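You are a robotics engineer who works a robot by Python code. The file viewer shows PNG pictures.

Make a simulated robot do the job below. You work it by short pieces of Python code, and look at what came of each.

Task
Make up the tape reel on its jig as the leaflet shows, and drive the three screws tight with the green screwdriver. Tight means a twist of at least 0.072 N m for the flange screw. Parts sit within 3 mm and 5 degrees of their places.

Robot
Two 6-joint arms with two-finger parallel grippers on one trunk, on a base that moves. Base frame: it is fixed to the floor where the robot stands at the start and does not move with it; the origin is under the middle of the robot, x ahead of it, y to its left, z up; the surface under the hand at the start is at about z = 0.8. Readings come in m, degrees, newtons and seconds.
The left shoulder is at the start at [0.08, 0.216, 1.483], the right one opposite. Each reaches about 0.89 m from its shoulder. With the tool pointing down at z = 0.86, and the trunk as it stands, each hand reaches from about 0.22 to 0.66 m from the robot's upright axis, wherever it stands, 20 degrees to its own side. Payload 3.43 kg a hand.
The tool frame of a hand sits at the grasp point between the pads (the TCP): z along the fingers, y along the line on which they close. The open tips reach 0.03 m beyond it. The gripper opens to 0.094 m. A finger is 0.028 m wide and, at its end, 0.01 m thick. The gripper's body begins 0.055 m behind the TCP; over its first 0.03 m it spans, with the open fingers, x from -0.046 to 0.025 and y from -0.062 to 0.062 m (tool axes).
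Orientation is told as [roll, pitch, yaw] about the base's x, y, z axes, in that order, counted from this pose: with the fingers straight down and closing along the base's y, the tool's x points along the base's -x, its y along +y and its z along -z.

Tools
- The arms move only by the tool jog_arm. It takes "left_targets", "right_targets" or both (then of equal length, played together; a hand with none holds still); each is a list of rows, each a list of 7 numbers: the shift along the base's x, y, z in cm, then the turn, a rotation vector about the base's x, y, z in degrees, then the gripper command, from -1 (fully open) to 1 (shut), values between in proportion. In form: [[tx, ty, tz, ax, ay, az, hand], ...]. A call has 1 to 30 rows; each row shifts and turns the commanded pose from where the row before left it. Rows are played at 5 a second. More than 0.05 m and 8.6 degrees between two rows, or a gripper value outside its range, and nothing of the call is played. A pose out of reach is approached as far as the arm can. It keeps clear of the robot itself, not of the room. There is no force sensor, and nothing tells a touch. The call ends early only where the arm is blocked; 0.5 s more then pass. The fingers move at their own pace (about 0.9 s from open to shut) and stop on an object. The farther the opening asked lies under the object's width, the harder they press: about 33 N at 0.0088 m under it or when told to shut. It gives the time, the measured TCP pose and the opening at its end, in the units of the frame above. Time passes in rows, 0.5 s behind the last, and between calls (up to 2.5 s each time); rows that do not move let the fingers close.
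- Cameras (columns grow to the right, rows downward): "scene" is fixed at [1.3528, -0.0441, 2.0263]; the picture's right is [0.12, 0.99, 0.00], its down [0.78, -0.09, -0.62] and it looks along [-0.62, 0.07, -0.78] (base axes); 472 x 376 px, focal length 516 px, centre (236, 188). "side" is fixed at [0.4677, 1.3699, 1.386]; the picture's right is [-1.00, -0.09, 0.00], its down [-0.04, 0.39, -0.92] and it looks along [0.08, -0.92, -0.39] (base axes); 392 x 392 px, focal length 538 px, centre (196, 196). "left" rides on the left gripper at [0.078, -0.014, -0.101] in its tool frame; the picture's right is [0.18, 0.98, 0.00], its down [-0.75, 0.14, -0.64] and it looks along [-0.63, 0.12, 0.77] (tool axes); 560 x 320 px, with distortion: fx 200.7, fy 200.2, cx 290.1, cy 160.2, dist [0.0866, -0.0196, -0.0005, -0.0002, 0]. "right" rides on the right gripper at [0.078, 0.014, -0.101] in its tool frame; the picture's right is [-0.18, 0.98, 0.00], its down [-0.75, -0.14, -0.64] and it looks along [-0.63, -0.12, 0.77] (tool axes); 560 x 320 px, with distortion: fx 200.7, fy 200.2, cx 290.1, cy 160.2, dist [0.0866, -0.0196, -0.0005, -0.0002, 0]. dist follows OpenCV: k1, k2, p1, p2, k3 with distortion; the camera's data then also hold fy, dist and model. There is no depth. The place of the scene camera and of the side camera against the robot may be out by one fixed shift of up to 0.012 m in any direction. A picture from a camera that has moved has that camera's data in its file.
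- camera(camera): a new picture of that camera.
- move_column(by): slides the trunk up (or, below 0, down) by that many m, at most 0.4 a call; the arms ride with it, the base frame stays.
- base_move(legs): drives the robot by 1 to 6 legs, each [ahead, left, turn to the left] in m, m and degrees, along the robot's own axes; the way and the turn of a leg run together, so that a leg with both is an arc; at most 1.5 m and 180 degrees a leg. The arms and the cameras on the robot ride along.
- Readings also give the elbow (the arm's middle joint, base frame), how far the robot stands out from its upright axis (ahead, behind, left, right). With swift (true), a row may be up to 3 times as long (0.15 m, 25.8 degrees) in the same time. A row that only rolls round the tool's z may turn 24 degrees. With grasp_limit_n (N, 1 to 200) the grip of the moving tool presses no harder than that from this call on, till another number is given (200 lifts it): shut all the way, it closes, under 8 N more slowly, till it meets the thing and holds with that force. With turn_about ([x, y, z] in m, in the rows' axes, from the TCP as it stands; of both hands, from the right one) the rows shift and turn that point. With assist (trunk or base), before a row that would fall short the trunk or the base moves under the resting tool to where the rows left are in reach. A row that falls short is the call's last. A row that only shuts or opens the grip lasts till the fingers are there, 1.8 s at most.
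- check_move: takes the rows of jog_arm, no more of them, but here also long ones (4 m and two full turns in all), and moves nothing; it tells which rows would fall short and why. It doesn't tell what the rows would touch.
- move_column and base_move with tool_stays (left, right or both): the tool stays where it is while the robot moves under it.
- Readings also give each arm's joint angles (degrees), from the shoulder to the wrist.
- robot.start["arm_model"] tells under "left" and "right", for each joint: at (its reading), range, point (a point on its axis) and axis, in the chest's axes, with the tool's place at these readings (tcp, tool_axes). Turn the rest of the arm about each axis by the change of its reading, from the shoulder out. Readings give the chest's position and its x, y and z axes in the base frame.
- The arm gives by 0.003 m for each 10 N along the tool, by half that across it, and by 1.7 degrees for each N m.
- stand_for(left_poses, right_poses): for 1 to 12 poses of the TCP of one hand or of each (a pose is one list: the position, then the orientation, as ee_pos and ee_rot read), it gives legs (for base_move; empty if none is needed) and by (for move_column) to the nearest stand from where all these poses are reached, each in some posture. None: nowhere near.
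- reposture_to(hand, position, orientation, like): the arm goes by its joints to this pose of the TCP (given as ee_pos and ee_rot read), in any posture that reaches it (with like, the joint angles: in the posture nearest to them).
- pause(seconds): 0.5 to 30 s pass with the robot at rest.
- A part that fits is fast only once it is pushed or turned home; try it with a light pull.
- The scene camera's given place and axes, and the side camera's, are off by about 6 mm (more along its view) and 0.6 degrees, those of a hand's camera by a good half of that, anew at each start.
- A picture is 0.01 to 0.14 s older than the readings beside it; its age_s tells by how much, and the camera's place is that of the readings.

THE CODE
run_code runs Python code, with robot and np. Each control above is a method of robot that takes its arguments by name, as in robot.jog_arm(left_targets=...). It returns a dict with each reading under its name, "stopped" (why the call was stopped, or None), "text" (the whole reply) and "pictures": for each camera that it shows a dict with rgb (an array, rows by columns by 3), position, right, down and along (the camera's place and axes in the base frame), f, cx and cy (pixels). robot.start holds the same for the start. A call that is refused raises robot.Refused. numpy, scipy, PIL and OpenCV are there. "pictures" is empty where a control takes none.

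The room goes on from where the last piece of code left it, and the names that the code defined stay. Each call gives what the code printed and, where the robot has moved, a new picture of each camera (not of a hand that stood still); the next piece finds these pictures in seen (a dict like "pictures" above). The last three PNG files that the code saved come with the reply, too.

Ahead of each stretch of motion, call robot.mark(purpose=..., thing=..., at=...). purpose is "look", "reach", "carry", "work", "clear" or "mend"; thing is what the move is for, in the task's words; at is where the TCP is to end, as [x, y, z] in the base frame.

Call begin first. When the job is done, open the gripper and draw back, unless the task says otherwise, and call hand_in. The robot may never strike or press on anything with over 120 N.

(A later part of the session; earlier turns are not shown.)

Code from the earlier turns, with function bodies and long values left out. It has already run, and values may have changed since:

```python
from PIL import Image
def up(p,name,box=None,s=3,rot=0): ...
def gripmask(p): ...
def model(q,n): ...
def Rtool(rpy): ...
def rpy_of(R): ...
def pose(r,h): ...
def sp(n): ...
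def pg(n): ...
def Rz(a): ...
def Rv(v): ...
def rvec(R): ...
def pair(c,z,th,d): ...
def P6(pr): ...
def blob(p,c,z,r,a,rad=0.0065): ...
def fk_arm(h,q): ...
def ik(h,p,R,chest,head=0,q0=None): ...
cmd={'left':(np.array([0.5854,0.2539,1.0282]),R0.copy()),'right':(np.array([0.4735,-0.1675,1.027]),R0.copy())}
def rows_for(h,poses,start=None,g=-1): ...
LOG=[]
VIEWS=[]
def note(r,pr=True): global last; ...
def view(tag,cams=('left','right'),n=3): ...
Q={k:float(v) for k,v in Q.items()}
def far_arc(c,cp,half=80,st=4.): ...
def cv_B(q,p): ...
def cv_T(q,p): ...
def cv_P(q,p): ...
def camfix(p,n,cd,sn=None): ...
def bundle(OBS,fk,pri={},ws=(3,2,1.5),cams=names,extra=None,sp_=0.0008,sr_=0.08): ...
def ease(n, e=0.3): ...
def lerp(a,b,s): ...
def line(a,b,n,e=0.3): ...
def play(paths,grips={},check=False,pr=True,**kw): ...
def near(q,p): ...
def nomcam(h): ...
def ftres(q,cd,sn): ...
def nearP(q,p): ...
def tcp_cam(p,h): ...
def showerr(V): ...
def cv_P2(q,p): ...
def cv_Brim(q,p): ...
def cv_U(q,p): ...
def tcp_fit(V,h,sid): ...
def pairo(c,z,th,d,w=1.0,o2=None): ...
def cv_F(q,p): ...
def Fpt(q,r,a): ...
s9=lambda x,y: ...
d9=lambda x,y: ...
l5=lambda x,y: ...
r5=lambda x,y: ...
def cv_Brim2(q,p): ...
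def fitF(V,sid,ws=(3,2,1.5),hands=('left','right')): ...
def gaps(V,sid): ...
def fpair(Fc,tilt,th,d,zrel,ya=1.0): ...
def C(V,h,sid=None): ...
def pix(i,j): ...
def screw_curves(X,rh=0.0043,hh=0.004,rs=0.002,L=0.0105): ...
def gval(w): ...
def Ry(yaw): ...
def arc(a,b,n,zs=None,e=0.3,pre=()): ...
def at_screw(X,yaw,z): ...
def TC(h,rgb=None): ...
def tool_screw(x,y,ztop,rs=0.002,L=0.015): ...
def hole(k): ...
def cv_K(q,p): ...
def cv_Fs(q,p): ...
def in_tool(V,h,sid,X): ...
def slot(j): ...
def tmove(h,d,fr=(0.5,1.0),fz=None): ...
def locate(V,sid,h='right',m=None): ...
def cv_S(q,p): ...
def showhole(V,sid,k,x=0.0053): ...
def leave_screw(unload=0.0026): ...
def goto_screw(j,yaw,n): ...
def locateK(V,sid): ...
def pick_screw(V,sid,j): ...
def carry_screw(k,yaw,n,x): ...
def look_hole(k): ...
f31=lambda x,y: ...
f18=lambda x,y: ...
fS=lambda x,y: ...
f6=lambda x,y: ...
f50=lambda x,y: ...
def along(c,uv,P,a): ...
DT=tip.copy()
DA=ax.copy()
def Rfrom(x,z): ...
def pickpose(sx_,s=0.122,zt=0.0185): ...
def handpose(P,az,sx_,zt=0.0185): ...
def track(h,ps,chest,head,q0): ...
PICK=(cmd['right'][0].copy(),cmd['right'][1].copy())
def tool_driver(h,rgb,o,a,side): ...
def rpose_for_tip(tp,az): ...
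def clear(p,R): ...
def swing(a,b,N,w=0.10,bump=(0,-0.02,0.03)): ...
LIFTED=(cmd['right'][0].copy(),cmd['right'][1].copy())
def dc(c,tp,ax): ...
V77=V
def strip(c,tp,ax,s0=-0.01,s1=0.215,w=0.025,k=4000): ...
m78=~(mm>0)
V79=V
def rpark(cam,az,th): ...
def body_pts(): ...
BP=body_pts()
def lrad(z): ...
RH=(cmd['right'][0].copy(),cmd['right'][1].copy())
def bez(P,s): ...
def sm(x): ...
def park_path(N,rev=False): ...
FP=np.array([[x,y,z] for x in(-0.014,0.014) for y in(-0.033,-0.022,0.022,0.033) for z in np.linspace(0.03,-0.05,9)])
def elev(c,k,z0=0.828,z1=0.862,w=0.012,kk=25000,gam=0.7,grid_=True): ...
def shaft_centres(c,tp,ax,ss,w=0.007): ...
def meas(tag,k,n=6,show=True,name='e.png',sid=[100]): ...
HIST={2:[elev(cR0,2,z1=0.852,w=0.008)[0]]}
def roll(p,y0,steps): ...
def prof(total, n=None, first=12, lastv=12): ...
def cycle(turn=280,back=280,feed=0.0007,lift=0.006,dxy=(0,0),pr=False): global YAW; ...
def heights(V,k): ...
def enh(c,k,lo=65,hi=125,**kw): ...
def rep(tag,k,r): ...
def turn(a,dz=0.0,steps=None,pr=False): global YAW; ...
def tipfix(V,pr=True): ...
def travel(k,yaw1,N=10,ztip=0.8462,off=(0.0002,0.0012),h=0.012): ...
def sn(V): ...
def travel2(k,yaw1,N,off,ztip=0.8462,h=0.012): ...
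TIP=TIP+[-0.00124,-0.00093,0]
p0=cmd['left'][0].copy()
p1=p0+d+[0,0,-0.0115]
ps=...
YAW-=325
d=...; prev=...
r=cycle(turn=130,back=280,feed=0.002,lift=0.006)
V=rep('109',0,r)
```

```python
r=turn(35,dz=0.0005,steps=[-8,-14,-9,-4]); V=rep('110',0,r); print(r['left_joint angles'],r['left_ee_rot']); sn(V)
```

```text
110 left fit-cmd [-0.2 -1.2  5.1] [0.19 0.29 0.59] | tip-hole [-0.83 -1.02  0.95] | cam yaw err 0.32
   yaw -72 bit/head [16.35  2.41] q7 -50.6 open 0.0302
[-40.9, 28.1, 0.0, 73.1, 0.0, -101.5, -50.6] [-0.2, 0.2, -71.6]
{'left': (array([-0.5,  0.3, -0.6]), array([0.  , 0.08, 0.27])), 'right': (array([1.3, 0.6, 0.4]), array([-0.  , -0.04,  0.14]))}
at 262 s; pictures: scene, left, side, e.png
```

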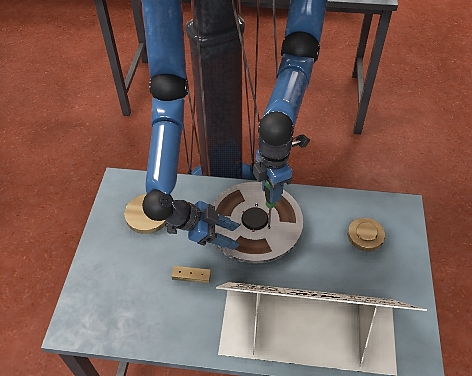

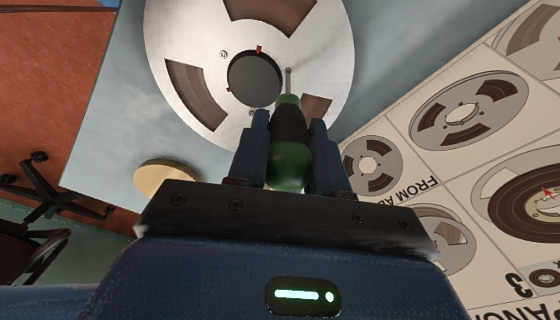

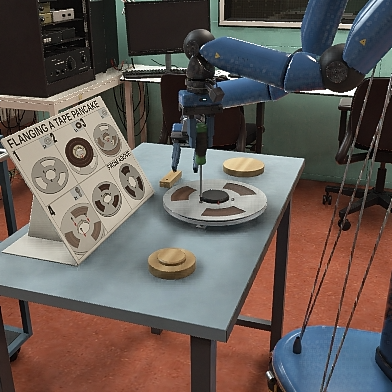

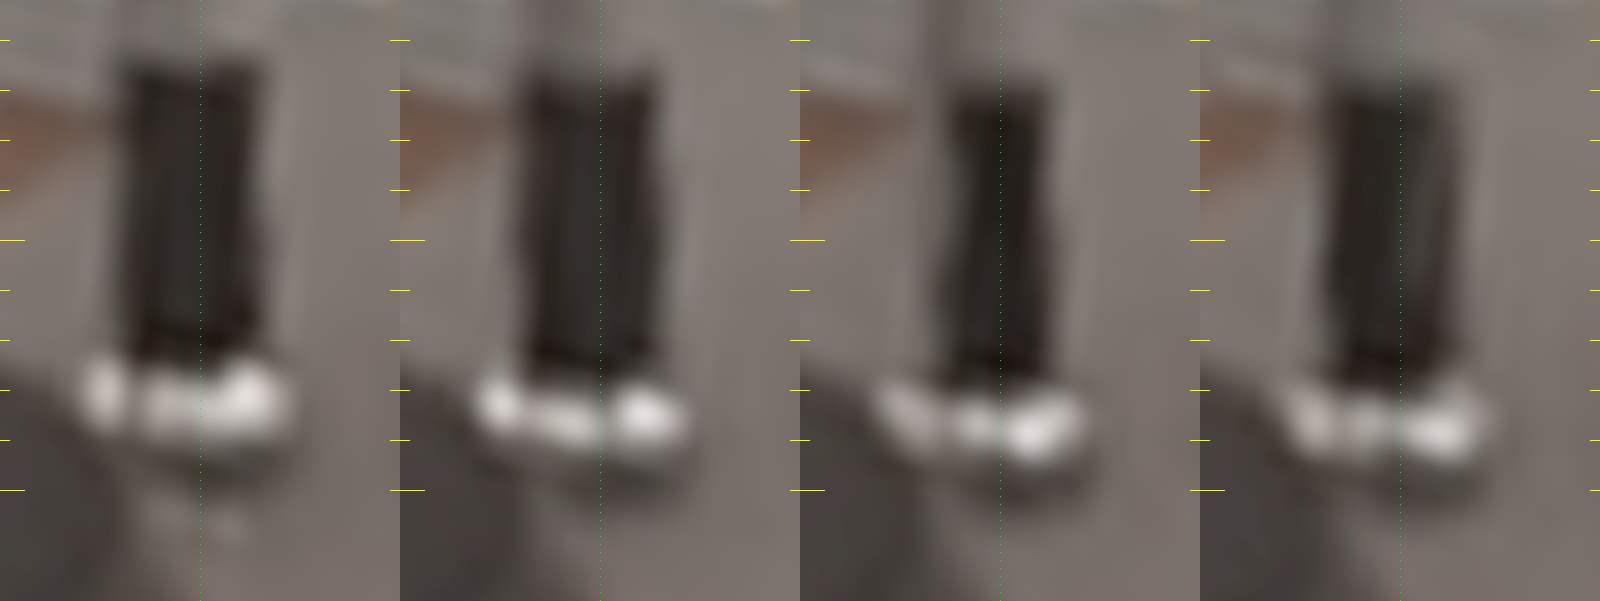

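```python
r=turn(0,steps=[3.5]); V=rep('111',0,r); print(r['left_joint angles'],r['left_ee_rot']); sn(V)
p=cmd['left'][0].copy()
r=play({'left':[(p+[0,0,0.0035],Ry(YAW)),(p+[0,0,0.0065],Ry(YAW))]},pr=False)
V=rep('112',0,r); print(r['left_joint angles'],r['left_ee_rot']); sn(V)
```

```text
111 left fit-cmd [-0.5 -1.4  5. ] [ 0.33  0.13 -0.35] | tip-hole [-0.63 -0.73  0.81] | cam yaw err -0.45
   yaw -68 bit/head [16.3   2.54] q7 -47.9 open 0.0302
[-41.0, 28.0, 0.0, 73.4, -0.2, -101.6, -47.9] [0.0, 0.1, -68.9]
{'left': (array([0.1, 0.2, 0.6]), array([-0.02,  0.03,  0.09])), 'right': (array([1.2, 0.7, 0.3]), array([-0.01, -0.05,  0.12]))}
112 left fit-cmd [-0.4 -0.6  1.3] [ 0.27 -0.05 -0.28] | tip-hole [ 0.06 -0.14  3.65] | cam yaw err -0.47
   yaw -68 bit/head [19.32  2.41] q7 -47.9 open 0.0302
[-41.0, 27.6, 0.0, 74.6, -0.2, -102.1, -47.9] [0.2, 0.1, -68.9]
{'left': (array([ 1. ,  0.8, -0.3]), array([ 0.03, -0.01,  0.19])), 'right': (array([1.3, 0.6, 0.4]), array([-0.01, -0.05,  0.13]))}
at 264 s; pictures: scene, side, e.png
```

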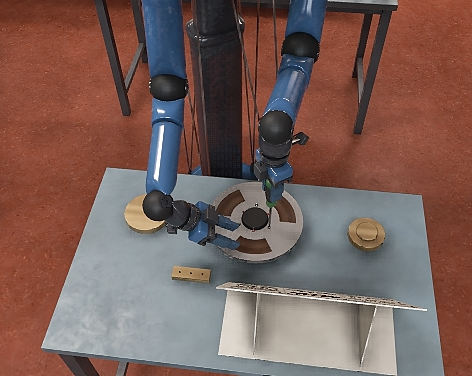

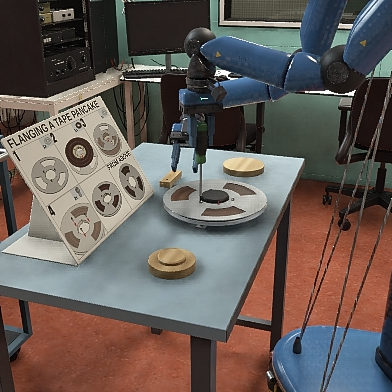

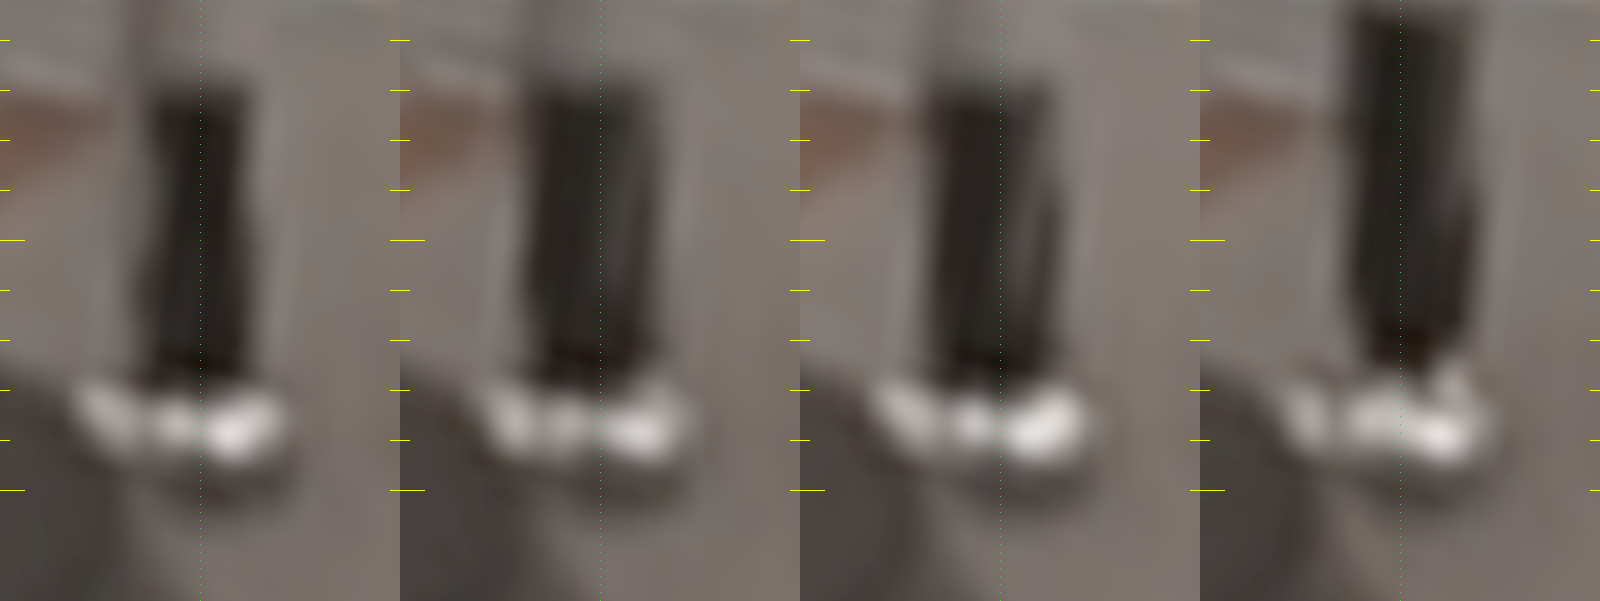

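```python
idx={id(r_):i for i,r_ in enumerate(LOG)}
for h in('left','right'):
    print(h); seen_=set()
    for W_ in VIEWS:
        if h not in W_ or 'cmd' not in W_ or id(W_['r']) in seen_: continue
        i=idx.get(id(W_['r'])); seen_.add(id(W_['r']))
        if not i: continue
        dq=np.array(LOG[i][h+'_joint angles'])-np.array(LOG[i-1][h+'_joint angles'])
        if np.abs(dq).max()<0.25: continue
        Rc=W_['cmd'][h][1]; e=-(Rc.T@rvec(tcp_cam(W_[h],h)[1]@Rc.T))[2]
        print('  %6s t=%5.1f dq7=%7.1f q7=%6.1f err=%5.2f'%(W_['tag'],W_['r']['time'],dq[6],LOG[i][h+'_joint angles'][6],e))
```

```text
left
  prepan t=  7.5 dq7= -114.5 q7=-118.9 err= 0.17
  pangrip t=  9.2 dq7=    0.9 q7=-118.0 err= 0.02
  panlift t= 10.3 dq7=   -0.1 q7=-118.1 err=-0.16
  panover t= 15.9 dq7=   12.4 q7=-105.7 err=-0.05
  pandown t= 18.4 dq7=    0.1 q7=-105.6 err=-0.05
  preflange t= 23.8 dq7=   35.0 q7= -72.0 err=-0.31
  flgrip t= 25.7 dq7=    1.5 q7= -70.5 err= 0.41
  fllift t= 26.7 dq7=   -0.2 q7= -70.7 err= 0.25
  flover t= 32.0 dq7=   10.5 q7= -60.2 err= 0.26
  fldown t= 33.6 dq7=   -0.1 q7= -60.3 err= 0.46
  flfree t= 35.0 dq7=   -1.3 q7= -61.6 err= 0.08
  flregrip t= 36.7 dq7=    2.9 q7= -58.7 err= 0.69
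  fllevel t= 38.8 dq7=    0.5 q7= -58.2 err=-0.07
  flseat t= 40.2 dq7=   -0.3 q7= -58.5 err=-0.27
  prescrew1 t= 44.1 dq7=  -16.5 q7= -76.5 err= 0.09
   base2 t= 95.2 dq7=   -5.8 q7= -82.2 err=-0.12
  handover0 t=110.4 dq7=   97.8 q7=  15.6 err=-0.31
      78 t=111.9 dq7=   -0.8 q7=  14.8 err=-0.18
      79 t=112.8 dq7=    0.7 q7=  15.5 err= 0.46
      80 t=116.7 dq7=   -0.5 q7=  15.0 err=-0.17
      81 t=117.9 dq7=   -0.2 q7=  14.8 err=-0.25
      82 t=120.2 dq7= -175.0 q7=-160.2 err= 0.02
      83 t=123.6 dq7=  279.8 q7= 119.6 err=-0.24
      84 t=124.3 dq7=    0.1 q7= 119.7 err=-0.33
      85 t=127.5 dq7= -280.0 q7=-160.3 err=-0.24
    86_0 t=133.9 dq7=   -0.1 q7=-160.4 err=-0.23
    86_1 t=140.2 dq7=    0.4 q7=-160.0 err= 0.09
    86_2 t=146.8 dq7=   -0.6 q7=-160.6 err=-0.55
      89 t=158.5 dq7=  119.8 q7= -40.6 err=-0.57
      90 t=160.5 dq7= -120.1 q7=-160.7 err=-0.64
      91 t=165.3 dq7=  191.1 q7=  30.4 err= 0.38
      92 t=166.3 dq7=  -20.0 q7=  10.4 err= 0.52
      93 t=167.1 dq7=   -0.1 q7=  10.3 err= 0.16
      94 t=168.5 dq7=   -5.7 q7=   4.6 err= 0.58
      95 t=168.9 dq7=    3.8 q7=   8.4 err=-0.63
      96 t=169.7 dq7=   -1.1 q7=   7.3 err=-0.13
      97 t=172.1 dq7=  152.1 q7= 159.4 err= 0.15
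      98 t=176.4 dq7= -325.5 q7=-166.1 err=-0.33
    99_0 t=183.0 dq7=    0.2 q7=-165.9 err=-0.21
    99_2 t=195.8 dq7=    0.3 q7=-165.8 err=-0.31
    99_3 t=202.1 dq7=   -0.2 q7=-166.0 err=-0.10
    99_4 t=208.5 dq7=   -0.1 q7=-166.1 err=-0.58
     100 t=212.4 dq7=  100.5 q7= -65.6 err=-0.10
     101 t=213.4 dq7=  -30.0 q7= -95.6 err=-0.16
     102 t=214.4 dq7=  -29.8 q7=-125.4 err= 0.06
     103 t=215.3 dq7=  -24.9 q7=-150.3 err= 0.23
     104 t=215.8 dq7=    3.0 q7=-147.3 err=-0.19
     105 t=216.4 dq7=    0.2 q7=-147.1 err=-0.12
     106 t=220.0 dq7=  306.0 q7= 158.9 err=-0.22
     107 t=224.2 dq7= -325.5 q7=-166.6 err=-0.52
   108_0 t=230.6 dq7=    0.4 q7=-166.2 err=-0.31
   108_2 t=243.5 dq7=    0.0 q7=-166.2 err=-0.17
   108_3 t=249.8 dq7=    0.1 q7=-166.1 err=-0.16
   108_4 t=256.1 dq7=   -0.2 q7=-166.3 err=-0.48
     109 t=261.2 dq7=  150.6 q7= -15.7 err= 0.20
     110 t=262.3 dq7=  -34.9 q7= -50.6 err= 0.32
     111 t=262.8 dq7=    2.7 q7= -47.9 err=-0.45
     112 t=263.6 dq7=    0.0 q7= -47.9 err=-0.47
right
  prepan t=  7.5 dq7=  -50.2 q7= -43.2 err=-0.01
  pangrip t=  9.2 dq7=    0.6 q7= -42.6 err= 0.20
  panlift t= 10.3 dq7=    0.3 q7= -42.3 err= 0.01
  panover t= 15.9 dq7=   -1.4 q7= -43.7 err= 0.20
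  pandown t= 18.4 dq7=   -0.4 q7= -44.1 err= 0.30
  preflange t= 23.8 dq7=  -60.7 q7=-106.5 err=-0.01
  flgrip t= 25.7 dq7=    1.9 q7=-104.6 err=-0.72
  fllift t= 26.7 dq7=    0.3 q7=-104.3 err=-0.91
  flover t= 32.0 dq7=    9.4 q7= -94.9 err=-0.51
  fldown t= 33.6 dq7=    0.0 q7= -94.9 err=-0.38
  flfree t= 35.0 dq7=   -1.7 q7= -96.6 err=-0.10
  flregrip t= 36.7 dq7=    1.3 q7= -95.3 err=-0.63
  fllevel t= 38.8 dq7=   -0.8 q7= -96.1 err= 0.22
  flseat t= 40.2 dq7=    0.2 q7= -95.9 err= 0.04
  prescrew1 t= 44.1 dq7=   22.3 q7= -75.4 err= 0.22
  atscrew1 t= 45.5 dq7=    0.1 q7= -75.3 err= 0.25
  overhole1 t= 50.4 dq7=   54.5 q7= -20.8 err=-0.09
  overhole1b t= 51.3 dq7=   -0.1 q7= -20.9 err=-0.00
  inhole1 t= 52.2 dq7=    0.2 q7= -20.7 err=-0.03
  inhole1c t= 53.9 dq7=    0.0 q7= -20.8 err= 0.09
  inhole1e t= 55.2 dq7=    0.0 q7= -20.9 err= 0.03
  inhole1f t= 55.7 dq7=    0.0 q7= -20.9 err=-0.00
  prescrew2 t= 60.8 dq7=  -87.1 q7=-108.1 err= 0.04
  atscrew t= 61.9 dq7=   -0.3 q7=-108.4 err= 0.02
  overhole2 t= 67.2 dq7=  -30.0 q7=-138.4 err= 0.02
    hole t= 68.0 dq7=   -0.5 q7=-138.9 err= 0.15
    hole t= 68.9 dq7=    0.2 q7=-138.7 err= 0.08
    hole t= 70.0 dq7=   -0.1 q7=-138.8 err= 0.06
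  prescrew3 t= 76.1 dq7=   87.6 q7= -51.2 err=-0.18
  atscrew t= 77.4 dq7=   -0.2 q7= -51.4 err=-0.14
  overhole3 t= 83.9 dq7=  140.7 q7=  89.3 err= 0.30
    hole t= 84.8 dq7=    0.1 q7=  89.4 err= 0.32
    hole t= 85.9 dq7=    0.1 q7=  89.5 err= 0.28
    hole t= 86.3 dq7=   -0.2 q7=  89.3 err= 0.35
    hole t= 87.1 dq7=    0.0 q7=  89.3 err= 0.33
    hole t= 88.0 dq7=    0.0 q7=  89.3 err= 0.33
    hole t= 88.9 dq7=    0.0 q7=  89.3 err= 0.36
    hole t= 90.0 dq7=    0.6 q7=  89.9 err=-0.20
  above3 t= 91.5 dq7=   -1.9 q7=  88.0 err=-0.12
   base2 t= 95.2 dq7=    6.1 q7=  94.1 err=-0.24
  predriver t= 98.4 dq7=   -9.2 q7=  84.9 err= 0.07
  atdriver t=100.5 dq7=    0.2 q7=  85.1 err= 0.13
  handover0 t=110.4 dq7= -194.7 q7=-109.7 err=-0.18
      79 t=112.8 dq7=    0.1 q7=-109.6 err=-0.20
      80 t=116.7 dq7=    7.3 q7=-102.3 err=-0.02
at 264 s; pictures: none, as the robot has not moved
```

```python
A,b,t=tipfix(V)
ps=travel2(1,10,11,(-0.0009,0.0002),ztip=0.8415,h=0.02)
for p,R in ps: print((p-[0,0,TIP[2]-0.001]).round(4), round(np.linalg.norm(p[:2]-[Q['Fx'],Q['Fy']]),4))
c=play({'left':ps},check=True,swift=True)
```

```text
[-0.85 -0.52 -0.  ] [-0.28 -0.15 -0.18 -0.2  -0.23 -0.28 -0.33] [5.7 5.7 5.8 5.7 5.8 5.7 5.8]
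[1.   0.09 0.  ] [0.35 0.37 0.32 0.22 1.07 0.45] [5.8 5.9 6.2 6.1 5.  5.3]
[0.5713 0.128  0.8401] 0.0479
[0.567  0.1268 0.848 ] 0.0442
[0.5593 0.1245 0.8537] 0.0377
[0.5491 0.1216 0.8572] 0.0304
[0.5374 0.1182 0.8587] 0.0251
[0.5251 0.1147 0.8586] 0.0252
[0.5134 0.1114 0.8568] 0.0308
[0.5032 0.1084 0.8537] 0.0383
[0.4955 0.1062 0.8494] 0.0448
[0.4913 0.105  0.8442] 0.0485
[0.4908 0.1049 0.8415] 0.0489
every row is in reach {'left_targets': (np.float64(1.27), np.float64(8.92))}
at 264 s; pictures: scene, side
```

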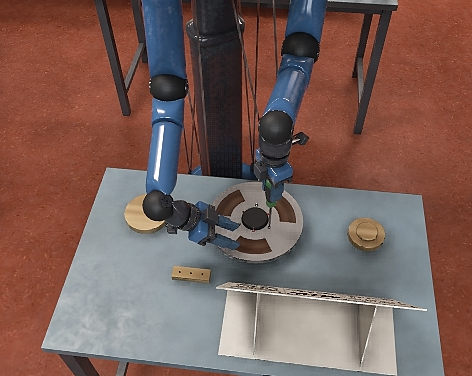

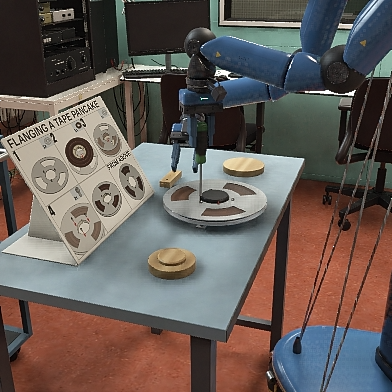

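```python
ps=travel2(1,10,12,(-0.0009,0.0002),ztip=0.8415,h=0.02)
robot.mark(purpose='carry',thing='green screwdriver',at=[float(v) for v in ps[-1][0]])
r=play({'left':ps}); YAW=10.0
V=meas('113',1); A,b,t=tipfix(V)
up(V['left'],'l.png',(230,10,350,110),8)
Image.fromarray(np.concatenate([elev(V['cR'],k,z1=0.852,w=0.008)[0] for k in(1,2,0)],1)).save('e.png')
```

```text
t 266.4 stopped None chest [0.0852, 0.0845, 1.4931] base [0.0837, 0.0827, 20.1]
left [0.491  0.1052 1.0211] [0.0, 0.0, 10.0] open 0.0302 err mm [0.2 0.3 2. ] [0. 0. 0.] [-47.2, 17.1, 0.0, 91.8, 0.0, -108.9, 37.3]
right [0.6219 0.0064 0.9008] [0.3, -51.1, 84.8] open 0.0465 err mm [-0.2  0.5 -0.3] [0.1 0.2 0. ] [29.0, 6.6, 0.0, 70.8, 51.1, -85.3, -102.3]
113 left fit-cmd [0.  0.3 1.2] [-0.04  0.14  0.02] | tip-hole [-0.62  0.35  9.26] | cam yaw err -0.17
[ 0.34 -0.94  0.  ] [ 1.42  0.47 -0.13 -0.2  -0.65 -1.23 -1.6 ] [9.  7.  5.6 5.6 6.7 7.9 8.8]
[0.91 0.42 0.  ] [-0.7  -0.78 -0.68 -0.63 -0.68 -0.8 ] [8.9 8.9 8.9 9.  8.9 8.9]
at 266 s; pictures: scene, left, side, l.png, e.png
```

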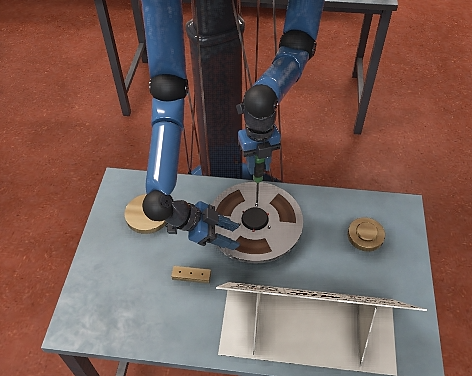

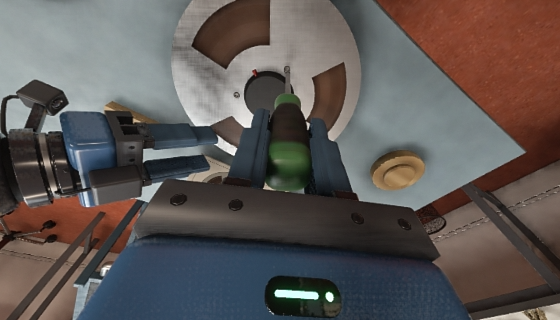

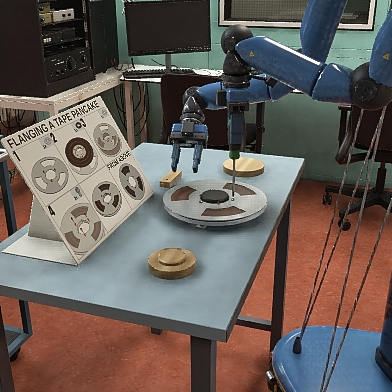

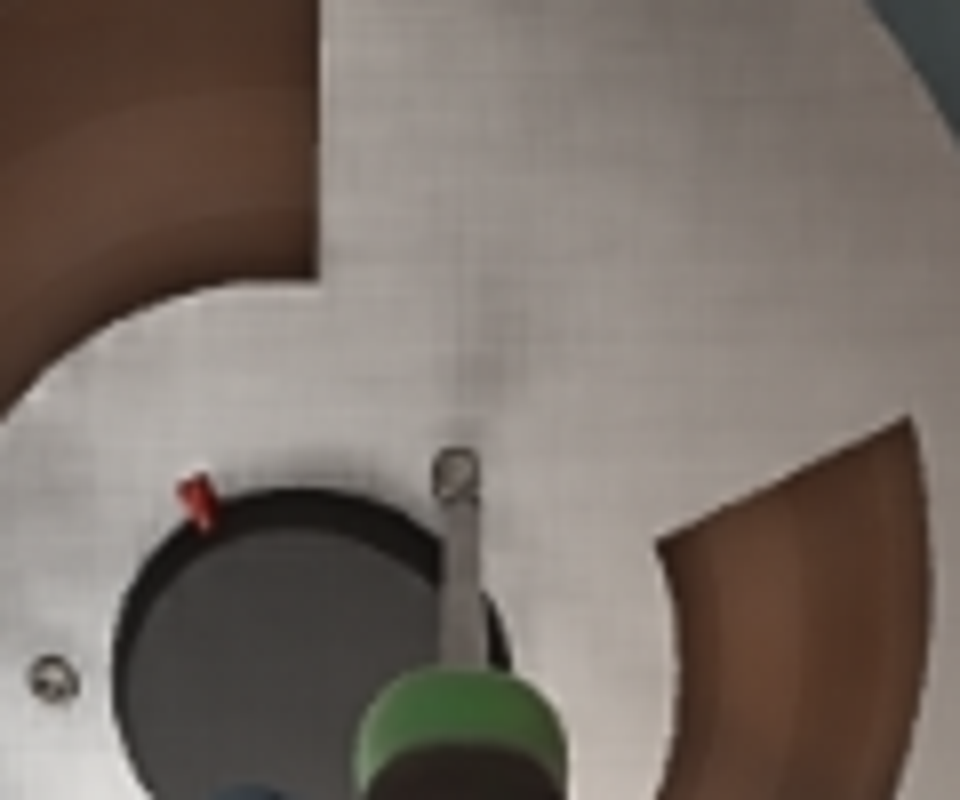

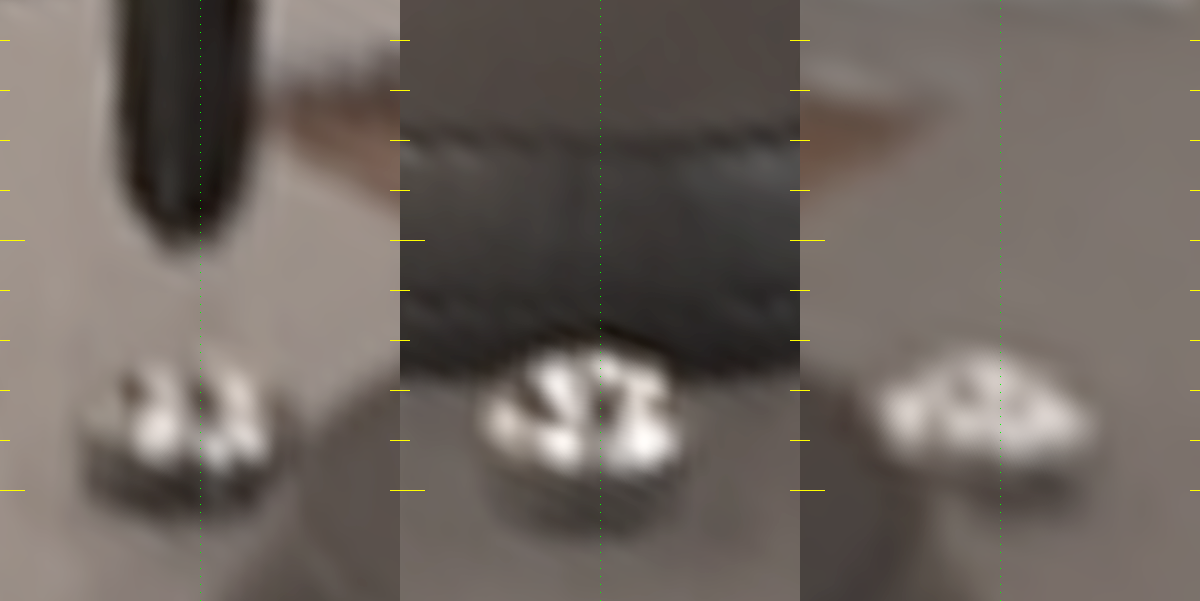

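```python
p0=cmd['left'][0].copy(); d=np.array([0.0003,-0.0008,0]); p1=p0+d+[0,0,-0.0123]
robot.mark(purpose='work',thing='flange screw',at=[float(v) for v in p1])
r=play({'left':[(p0+d*a+[0,0,-0.0123*s],Ry(YAW)) for a,s in((0.9,0.25),(1,0.55),(1,0.82),(1,1))]},pr=False)
V=rep('114',1,r)
if V['h'][0]<16.7:
    r=turn(22,steps=[-7,-9,-6]); V=rep('115',1,r); print(r['left_joint angles'],r['left_ee_rot']); sn(V)
```

```text
114 left fit-cmd [-0.2 -0.4  5.1] [ 0.02 -0.1   0.  ] | tip-hole [ 0.19 -0.99  0.94] | cam yaw err -0.21
   yaw 10 bit/head [16.19  2.38] q7 37.4 open 0.0302
115 left fit-cmd [ 0.9 -0.9  5.2] [0.26 0.27 0.43] | tip-hole [ 0.05 -0.99  1.03] | cam yaw err 0.24
   yaw -12 bit/head [16.17  2.41] q7 15.8 open 0.0303
[-47.5, 17.4, 0.0, 89.8, -0.2, -107.5, 15.8] [0.3, 0.2, -11.7]
{'left': (array([ 1.5, -0.5, -0.9]), array([-0.06, -0.03,  0.19])), 'right': (array([1.1, 0.7, 0.5]), array([-0.01, -0.04,  0.14]))}
at 268 s; pictures: scene, left, side, e.png
```

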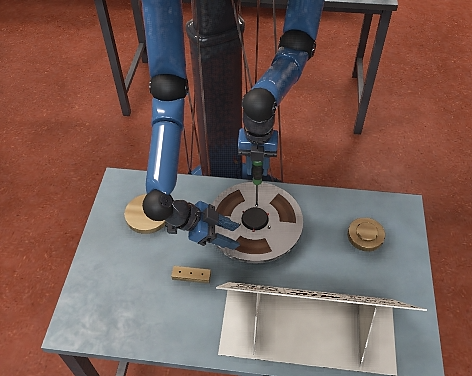

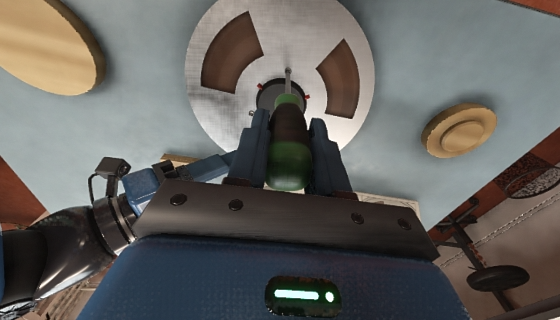

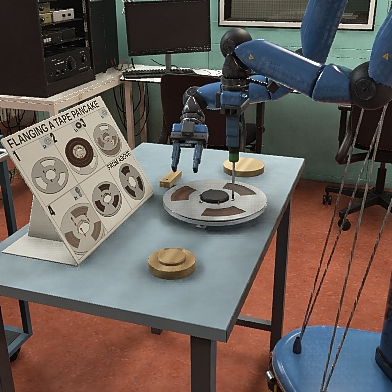

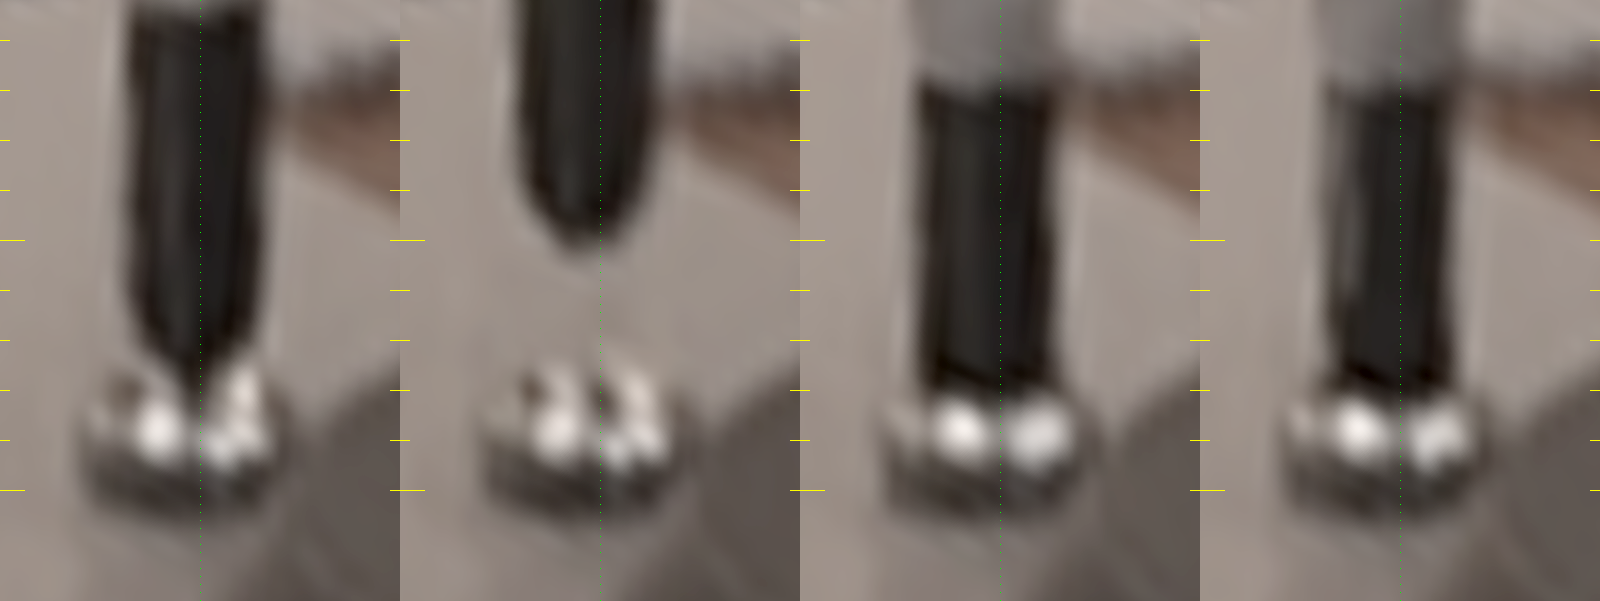

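```python
r=turn(0,steps=[3.5]); V=rep('116',1,r)
p=cmd['left'][0].copy()
r=play({'left':[(p+[0,0,0.0035],Ry(YAW)),(p+[0,0,0.0068],Ry(YAW))]},pr=False)
V=rep('117',1,r); sn(V)
print('PICK',PICK,'LIFTED',LIFTED,'RH',RH, DT, DA)
for r_ in LOG:
    if 97<r_['time']<111: print(r_['time'],r_['right_ee_pos'],r_['right_ee_rot'],r_['right_opening'],r_['chest position'],r_['right_joint angles'],r_['left_ee_pos'],r_['left_ee_rot'])
```

```text
116 left fit-cmd [-0.2 -1.6  5.1] [ 0.42 -0.1  -0.23] | tip-hole [ 0.22 -1.19  0.93] | cam yaw err -0.4
   yaw -8 bit/head [16.18  2.37] q7 18.9 open 0.0302
117 left fit-cmd [ 0.3 -0.8  3.1] [ 0.23  0.07 -0.25] | tip-hole [ 0.13 -0.93  5.67] | cam yaw err -0.43
   yaw -8 bit/head [21.21  2.56] q7 18.7 open 0.0302
{'left': (array([-0.3,  0.4,  1. ]), array([-0.03,  0.02,  0.18])), 'right': (array([1.2, 0.7, 0.5]), array([-0.01, -0.05,  0.14]))}
PICK (array([ 0.7883, -0.2123,  0.8337]), array([[ 0.1011,  0.9949, -0.0059],
       [ 0.9932, -0.1013, -0.0578],
       [-0.0581,  0.    , -0.9983]])) LIFTED (array([ 0.7888, -0.2143,  0.9437]), array([[ 0.1011,  0.9949, -0.0059],
       [ 0.9932, -0.1013, -0.0578],
       [-0.0581,  0.    , -0.9983]])) RH (array([0.5459, 0.0256, 0.986 ]), array([[ 0.    , -0.9659,  0.2588],
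       [-0.    ,  0.2588,  0.9659],
       [-1.    , -0.    , -0.    ]])) [ 0.7991 -0.0944  0.8045] [ 0.1011  0.9932 -0.0581]
98.4 [0.7866, -0.2103, 0.8621] [0.1, -3.2, -95.7] 0.0499 [0.0847, 0.0837, 1.3836] [30.8, 37.4, 0.0, 50.0, -3.2, -87.0, 84.9] [0.5572, 0.3323, 0.9047] [0.1, 0.3, -80.1]
100.5 [0.7894, -0.2131, 0.8328] [0.0, -3.2, -95.7] 0.0363 [0.0846, 0.0837, 1.3836] [31.1, 40.0, 0.0, 40.1, -3.3, -79.8, 85.1] [0.5572, 0.3323, 0.9048] [0.1, 0.3, -80.1]
102.3 [0.7901, -0.2147, 0.8339] [0.1, -3.2, -95.7] 0.0271 [0.0849, 0.0837, 1.3836] [31.2, 40.0, 0.0, 40.1, -3.3, -79.9, 85.0] [0.5574, 0.3323, 0.9047] [0.0, 0.3, -80.1]
104.2 [0.7893, -0.2158, 0.9431] [0.0, -3.2, -95.8] 0.0271 [0.0864, 0.0842, 1.4928] [31.2, 40.0, 0.0, 40.2, -3.3, -79.9, 85.0] [0.5571, 0.3324, 1.0165] [0.0, 0.3, -80.1]
110.4 [0.5468, 0.0254, 0.9868] [103.7, -89.8, -28.7] 0.0271 [0.0859, 0.0843, 1.4928] [37.1, -7.9, 0.0, 78.0, 89.3, -92.2, -109.7] [0.5214, 0.0545, 1.0436] [0.2, 0.5, -15.2]
at 270 s; pictures: scene, left, side, e.png
```

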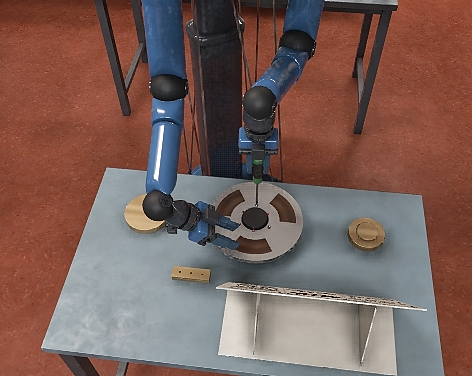

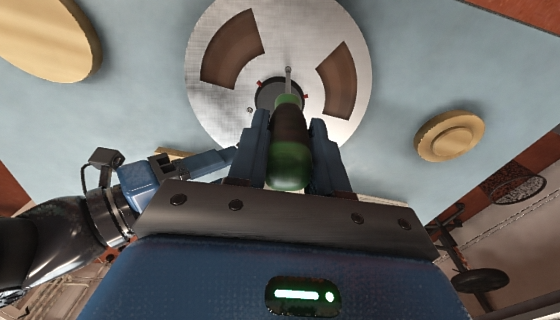

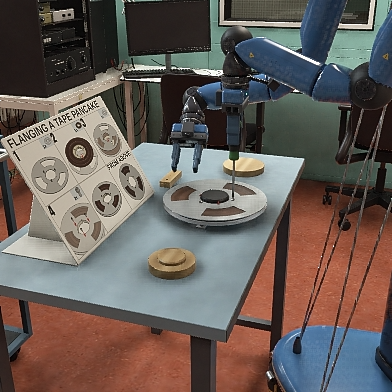

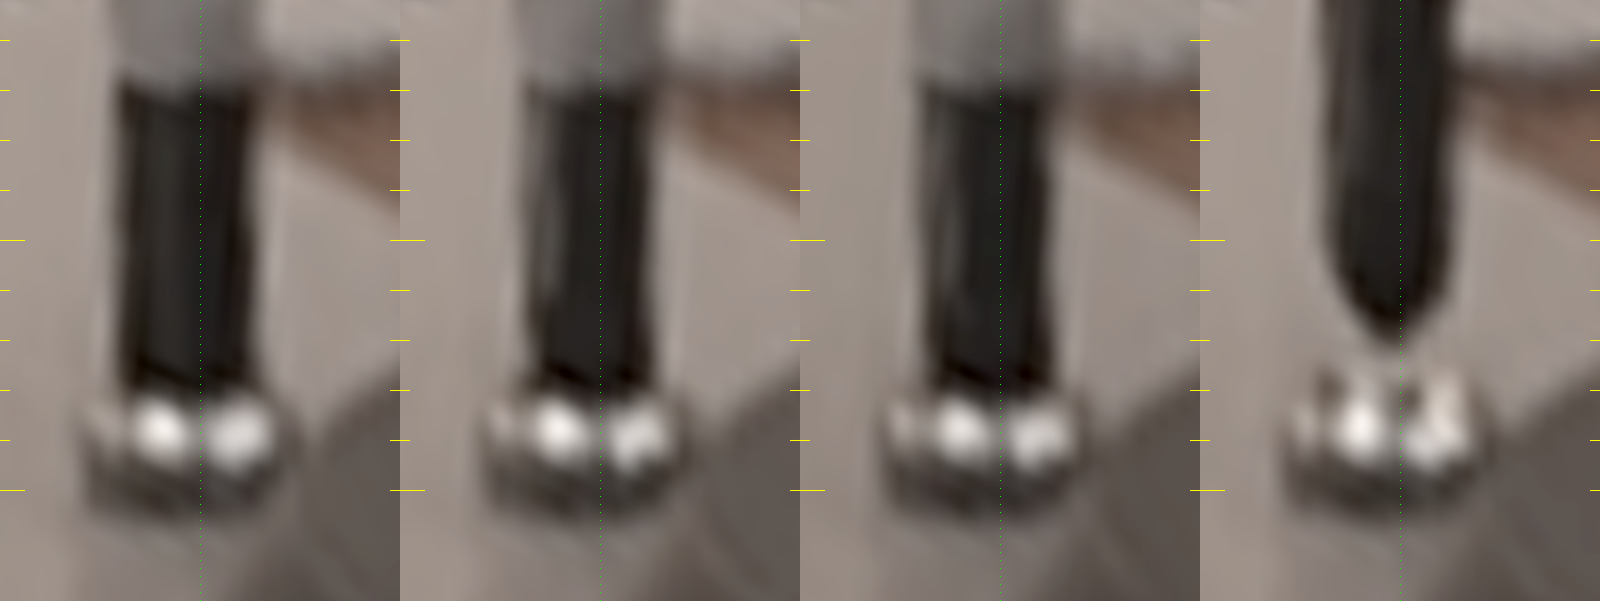

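```python
LH2=(np.array([0.5513,0.0475,1.0432]),Ry(-13.5))
a=cmd['left'][0].copy(); N=14
sl=np.r_[ease(9,0.3),np.ones(N-9)]
pl_=[(bez([a,a+[0,0,0.025],LH2[0]+[-0.015,0.015,0.002],LH2[0]],s),Ry(YAW+(-13.5-YAW)*s)) for s in sl]
pr_=park_path(N,rev=True)
for (p,R),(pl,_) in zip(pr_,pl_):
    X=np.concatenate([p+FP@R.T,p+BP@R.T]); dz=pl[2]-1.015
    print(p.round(3),(pl-[0,0,0.1775]).round(3),'r',round(np.linalg.norm(pl[:2]-[Q['Fx'],Q['Fy']]),3),'clr',(np.linalg.norm(X[:,:2]-pl[:2],axis=1)-lrad(X[:,2]-dz)).min().round(3),'minz',X[:,2].min().round(3))
c=play({'right':pr_,'left':pl_},check=True)
```

```text
[0.621 0.004 0.903] [0.491 0.104 0.838] r 0.048 clr 0.107 minz 0.873
[ 0.617 -0.     0.908] [0.493 0.102 0.844] r 0.046 clr 0.109 minz 0.878
[ 0.61  -0.007  0.916] [0.499 0.097 0.852] r 0.039 clr 0.101 minz 0.885
[ 0.599 -0.015  0.927] [0.51  0.087 0.859] r 0.029 clr 0.085 minz 0.888
[ 0.588 -0.021  0.938] [0.522 0.075 0.863] r 0.024 clr 0.066 minz 0.891
[ 0.576 -0.024  0.949] [0.535 0.064 0.865] r 0.03 clr 0.048 minz 0.892
[ 0.566 -0.025  0.959] [0.545 0.054 0.866] r 0.04 clr 0.033 minz 0.893
[ 0.557 -0.022  0.967] [0.55  0.049 0.866] r 0.046 clr 0.019 minz 0.893
[ 0.549 -0.017  0.975] [0.551 0.048 0.866] r 0.048 clr 0.016 minz 0.891
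[ 0.544 -0.008  0.98 ] [0.551 0.048 0.866] r 0.048 clr 0.012 minz 0.889
[0.543 0.004 0.984] [0.551 0.048 0.866] r 0.048 clr 0.007 minz 0.886
[0.544 0.015 0.986] [0.551 0.048 0.866] r 0.048 clr 0.004 minz 0.886
[0.545 0.023 0.986] [0.551 0.048 0.866] r 0.048 clr 0.005 minz 0.886
[0.546 0.026 0.986] [0.551 0.048 0.866] r 0.048 clr 0.005 minz 0.886
every row is in reach {'right_targets': (np.float64(1.71), np.float64(4.26)), 'left_targets': (np.float64(1.76), np.float64(0.79))}
at 270 s; pictures: scene, side
```

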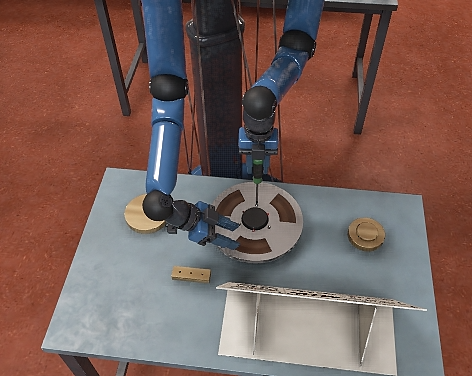

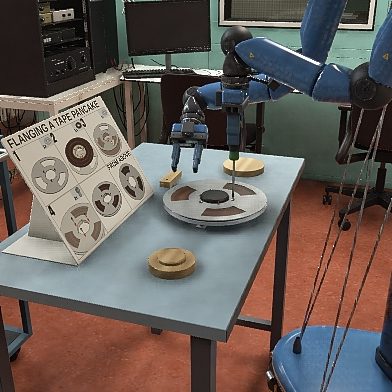

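```python
robot.mark(purpose='reach',thing='green screwdriver',at=[float(v) for v in RH[0]])
r=play({'right':pr_,'left':pl_},{'right':[gval(0.046)]*12+[gval(0.04)]*2}); YAW=-13.5
V=view('118',('left','right'),6); V118=V; showerr(V)
locate(V,200,'left',m78); p,R=tcp_fit(V,'left',200); tp=p+R@TIP; print('tip',tp)
pr0,Rr=tcp_cam(V['right'],'right'); print('tip in right tool',((tp-pr0)@Rr*1000).round(1),'neck',((tp-R[:,2]*0.12-pr0)@Rr*1000).round(1))
a=np.concatenate([np.array(Image.fromarray(W_['right']['rgb']).crop((200,60,380,230)).resize((720,680),Image.BICUBIC)) for W_ in(V77,V)],1); Image.fromarray(a).save('r.png')
a=np.concatenate([np.array(Image.fromarray(W_['left']['rgb']).crop((200,30,380,200)).resize((720,680),Image.BICUBIC)) for W_ in(V79,V)],1); Image.fromarray(a).save('l.png')
```

```text
t 273.5 stopped None chest [0.0848, 0.0843, 1.493] base [0.0837, 0.0827, 20.1]
left [0.5512 0.0461 1.045 ] [0.2, 0.4, -13.8] open 0.0302 err mm [-0.1 -1.4  1.8] [ 0.3  0.3 -0.3] [-49.9, 31.5, 0.0, 73.5, 0.0, -105.5, 16.3]
right [0.5465 0.0267 0.9866] [3.0, -89.9, 71.8] open 0.04 err mm [0.6 1.1 0.6] [-0.1  0.  -0.2] [37.1, -8.2, 0.0, 78.5, 89.2, -91.9, -109.7]
 cam in tool left [  78.5  -15.6 -101.5] vs cmd [  77.6  -16.9 -103.8]
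 cam in tool right [  77.9   14.6 -101.2] vs cmd [  77.1   14.7 -100.1]
left tcp from cam - cmd [-0.9 -2.8  1.9] [ 0.2   0.52 -0.32]
right tcp from cam - cmd [0.3 1.5 0.7] [-0.3   0.07 -0.18]
SN [ 0.7  1.2 -0.5] [0.02 0.01 0.17]
tip [0.5501 0.0465 0.866 ]
tip in right tool [120.6   1.4  20.5] neck [ 0.6  0.2 19.7]
at 274 s; pictures: scene, right, left, side, r.png, l.png
```

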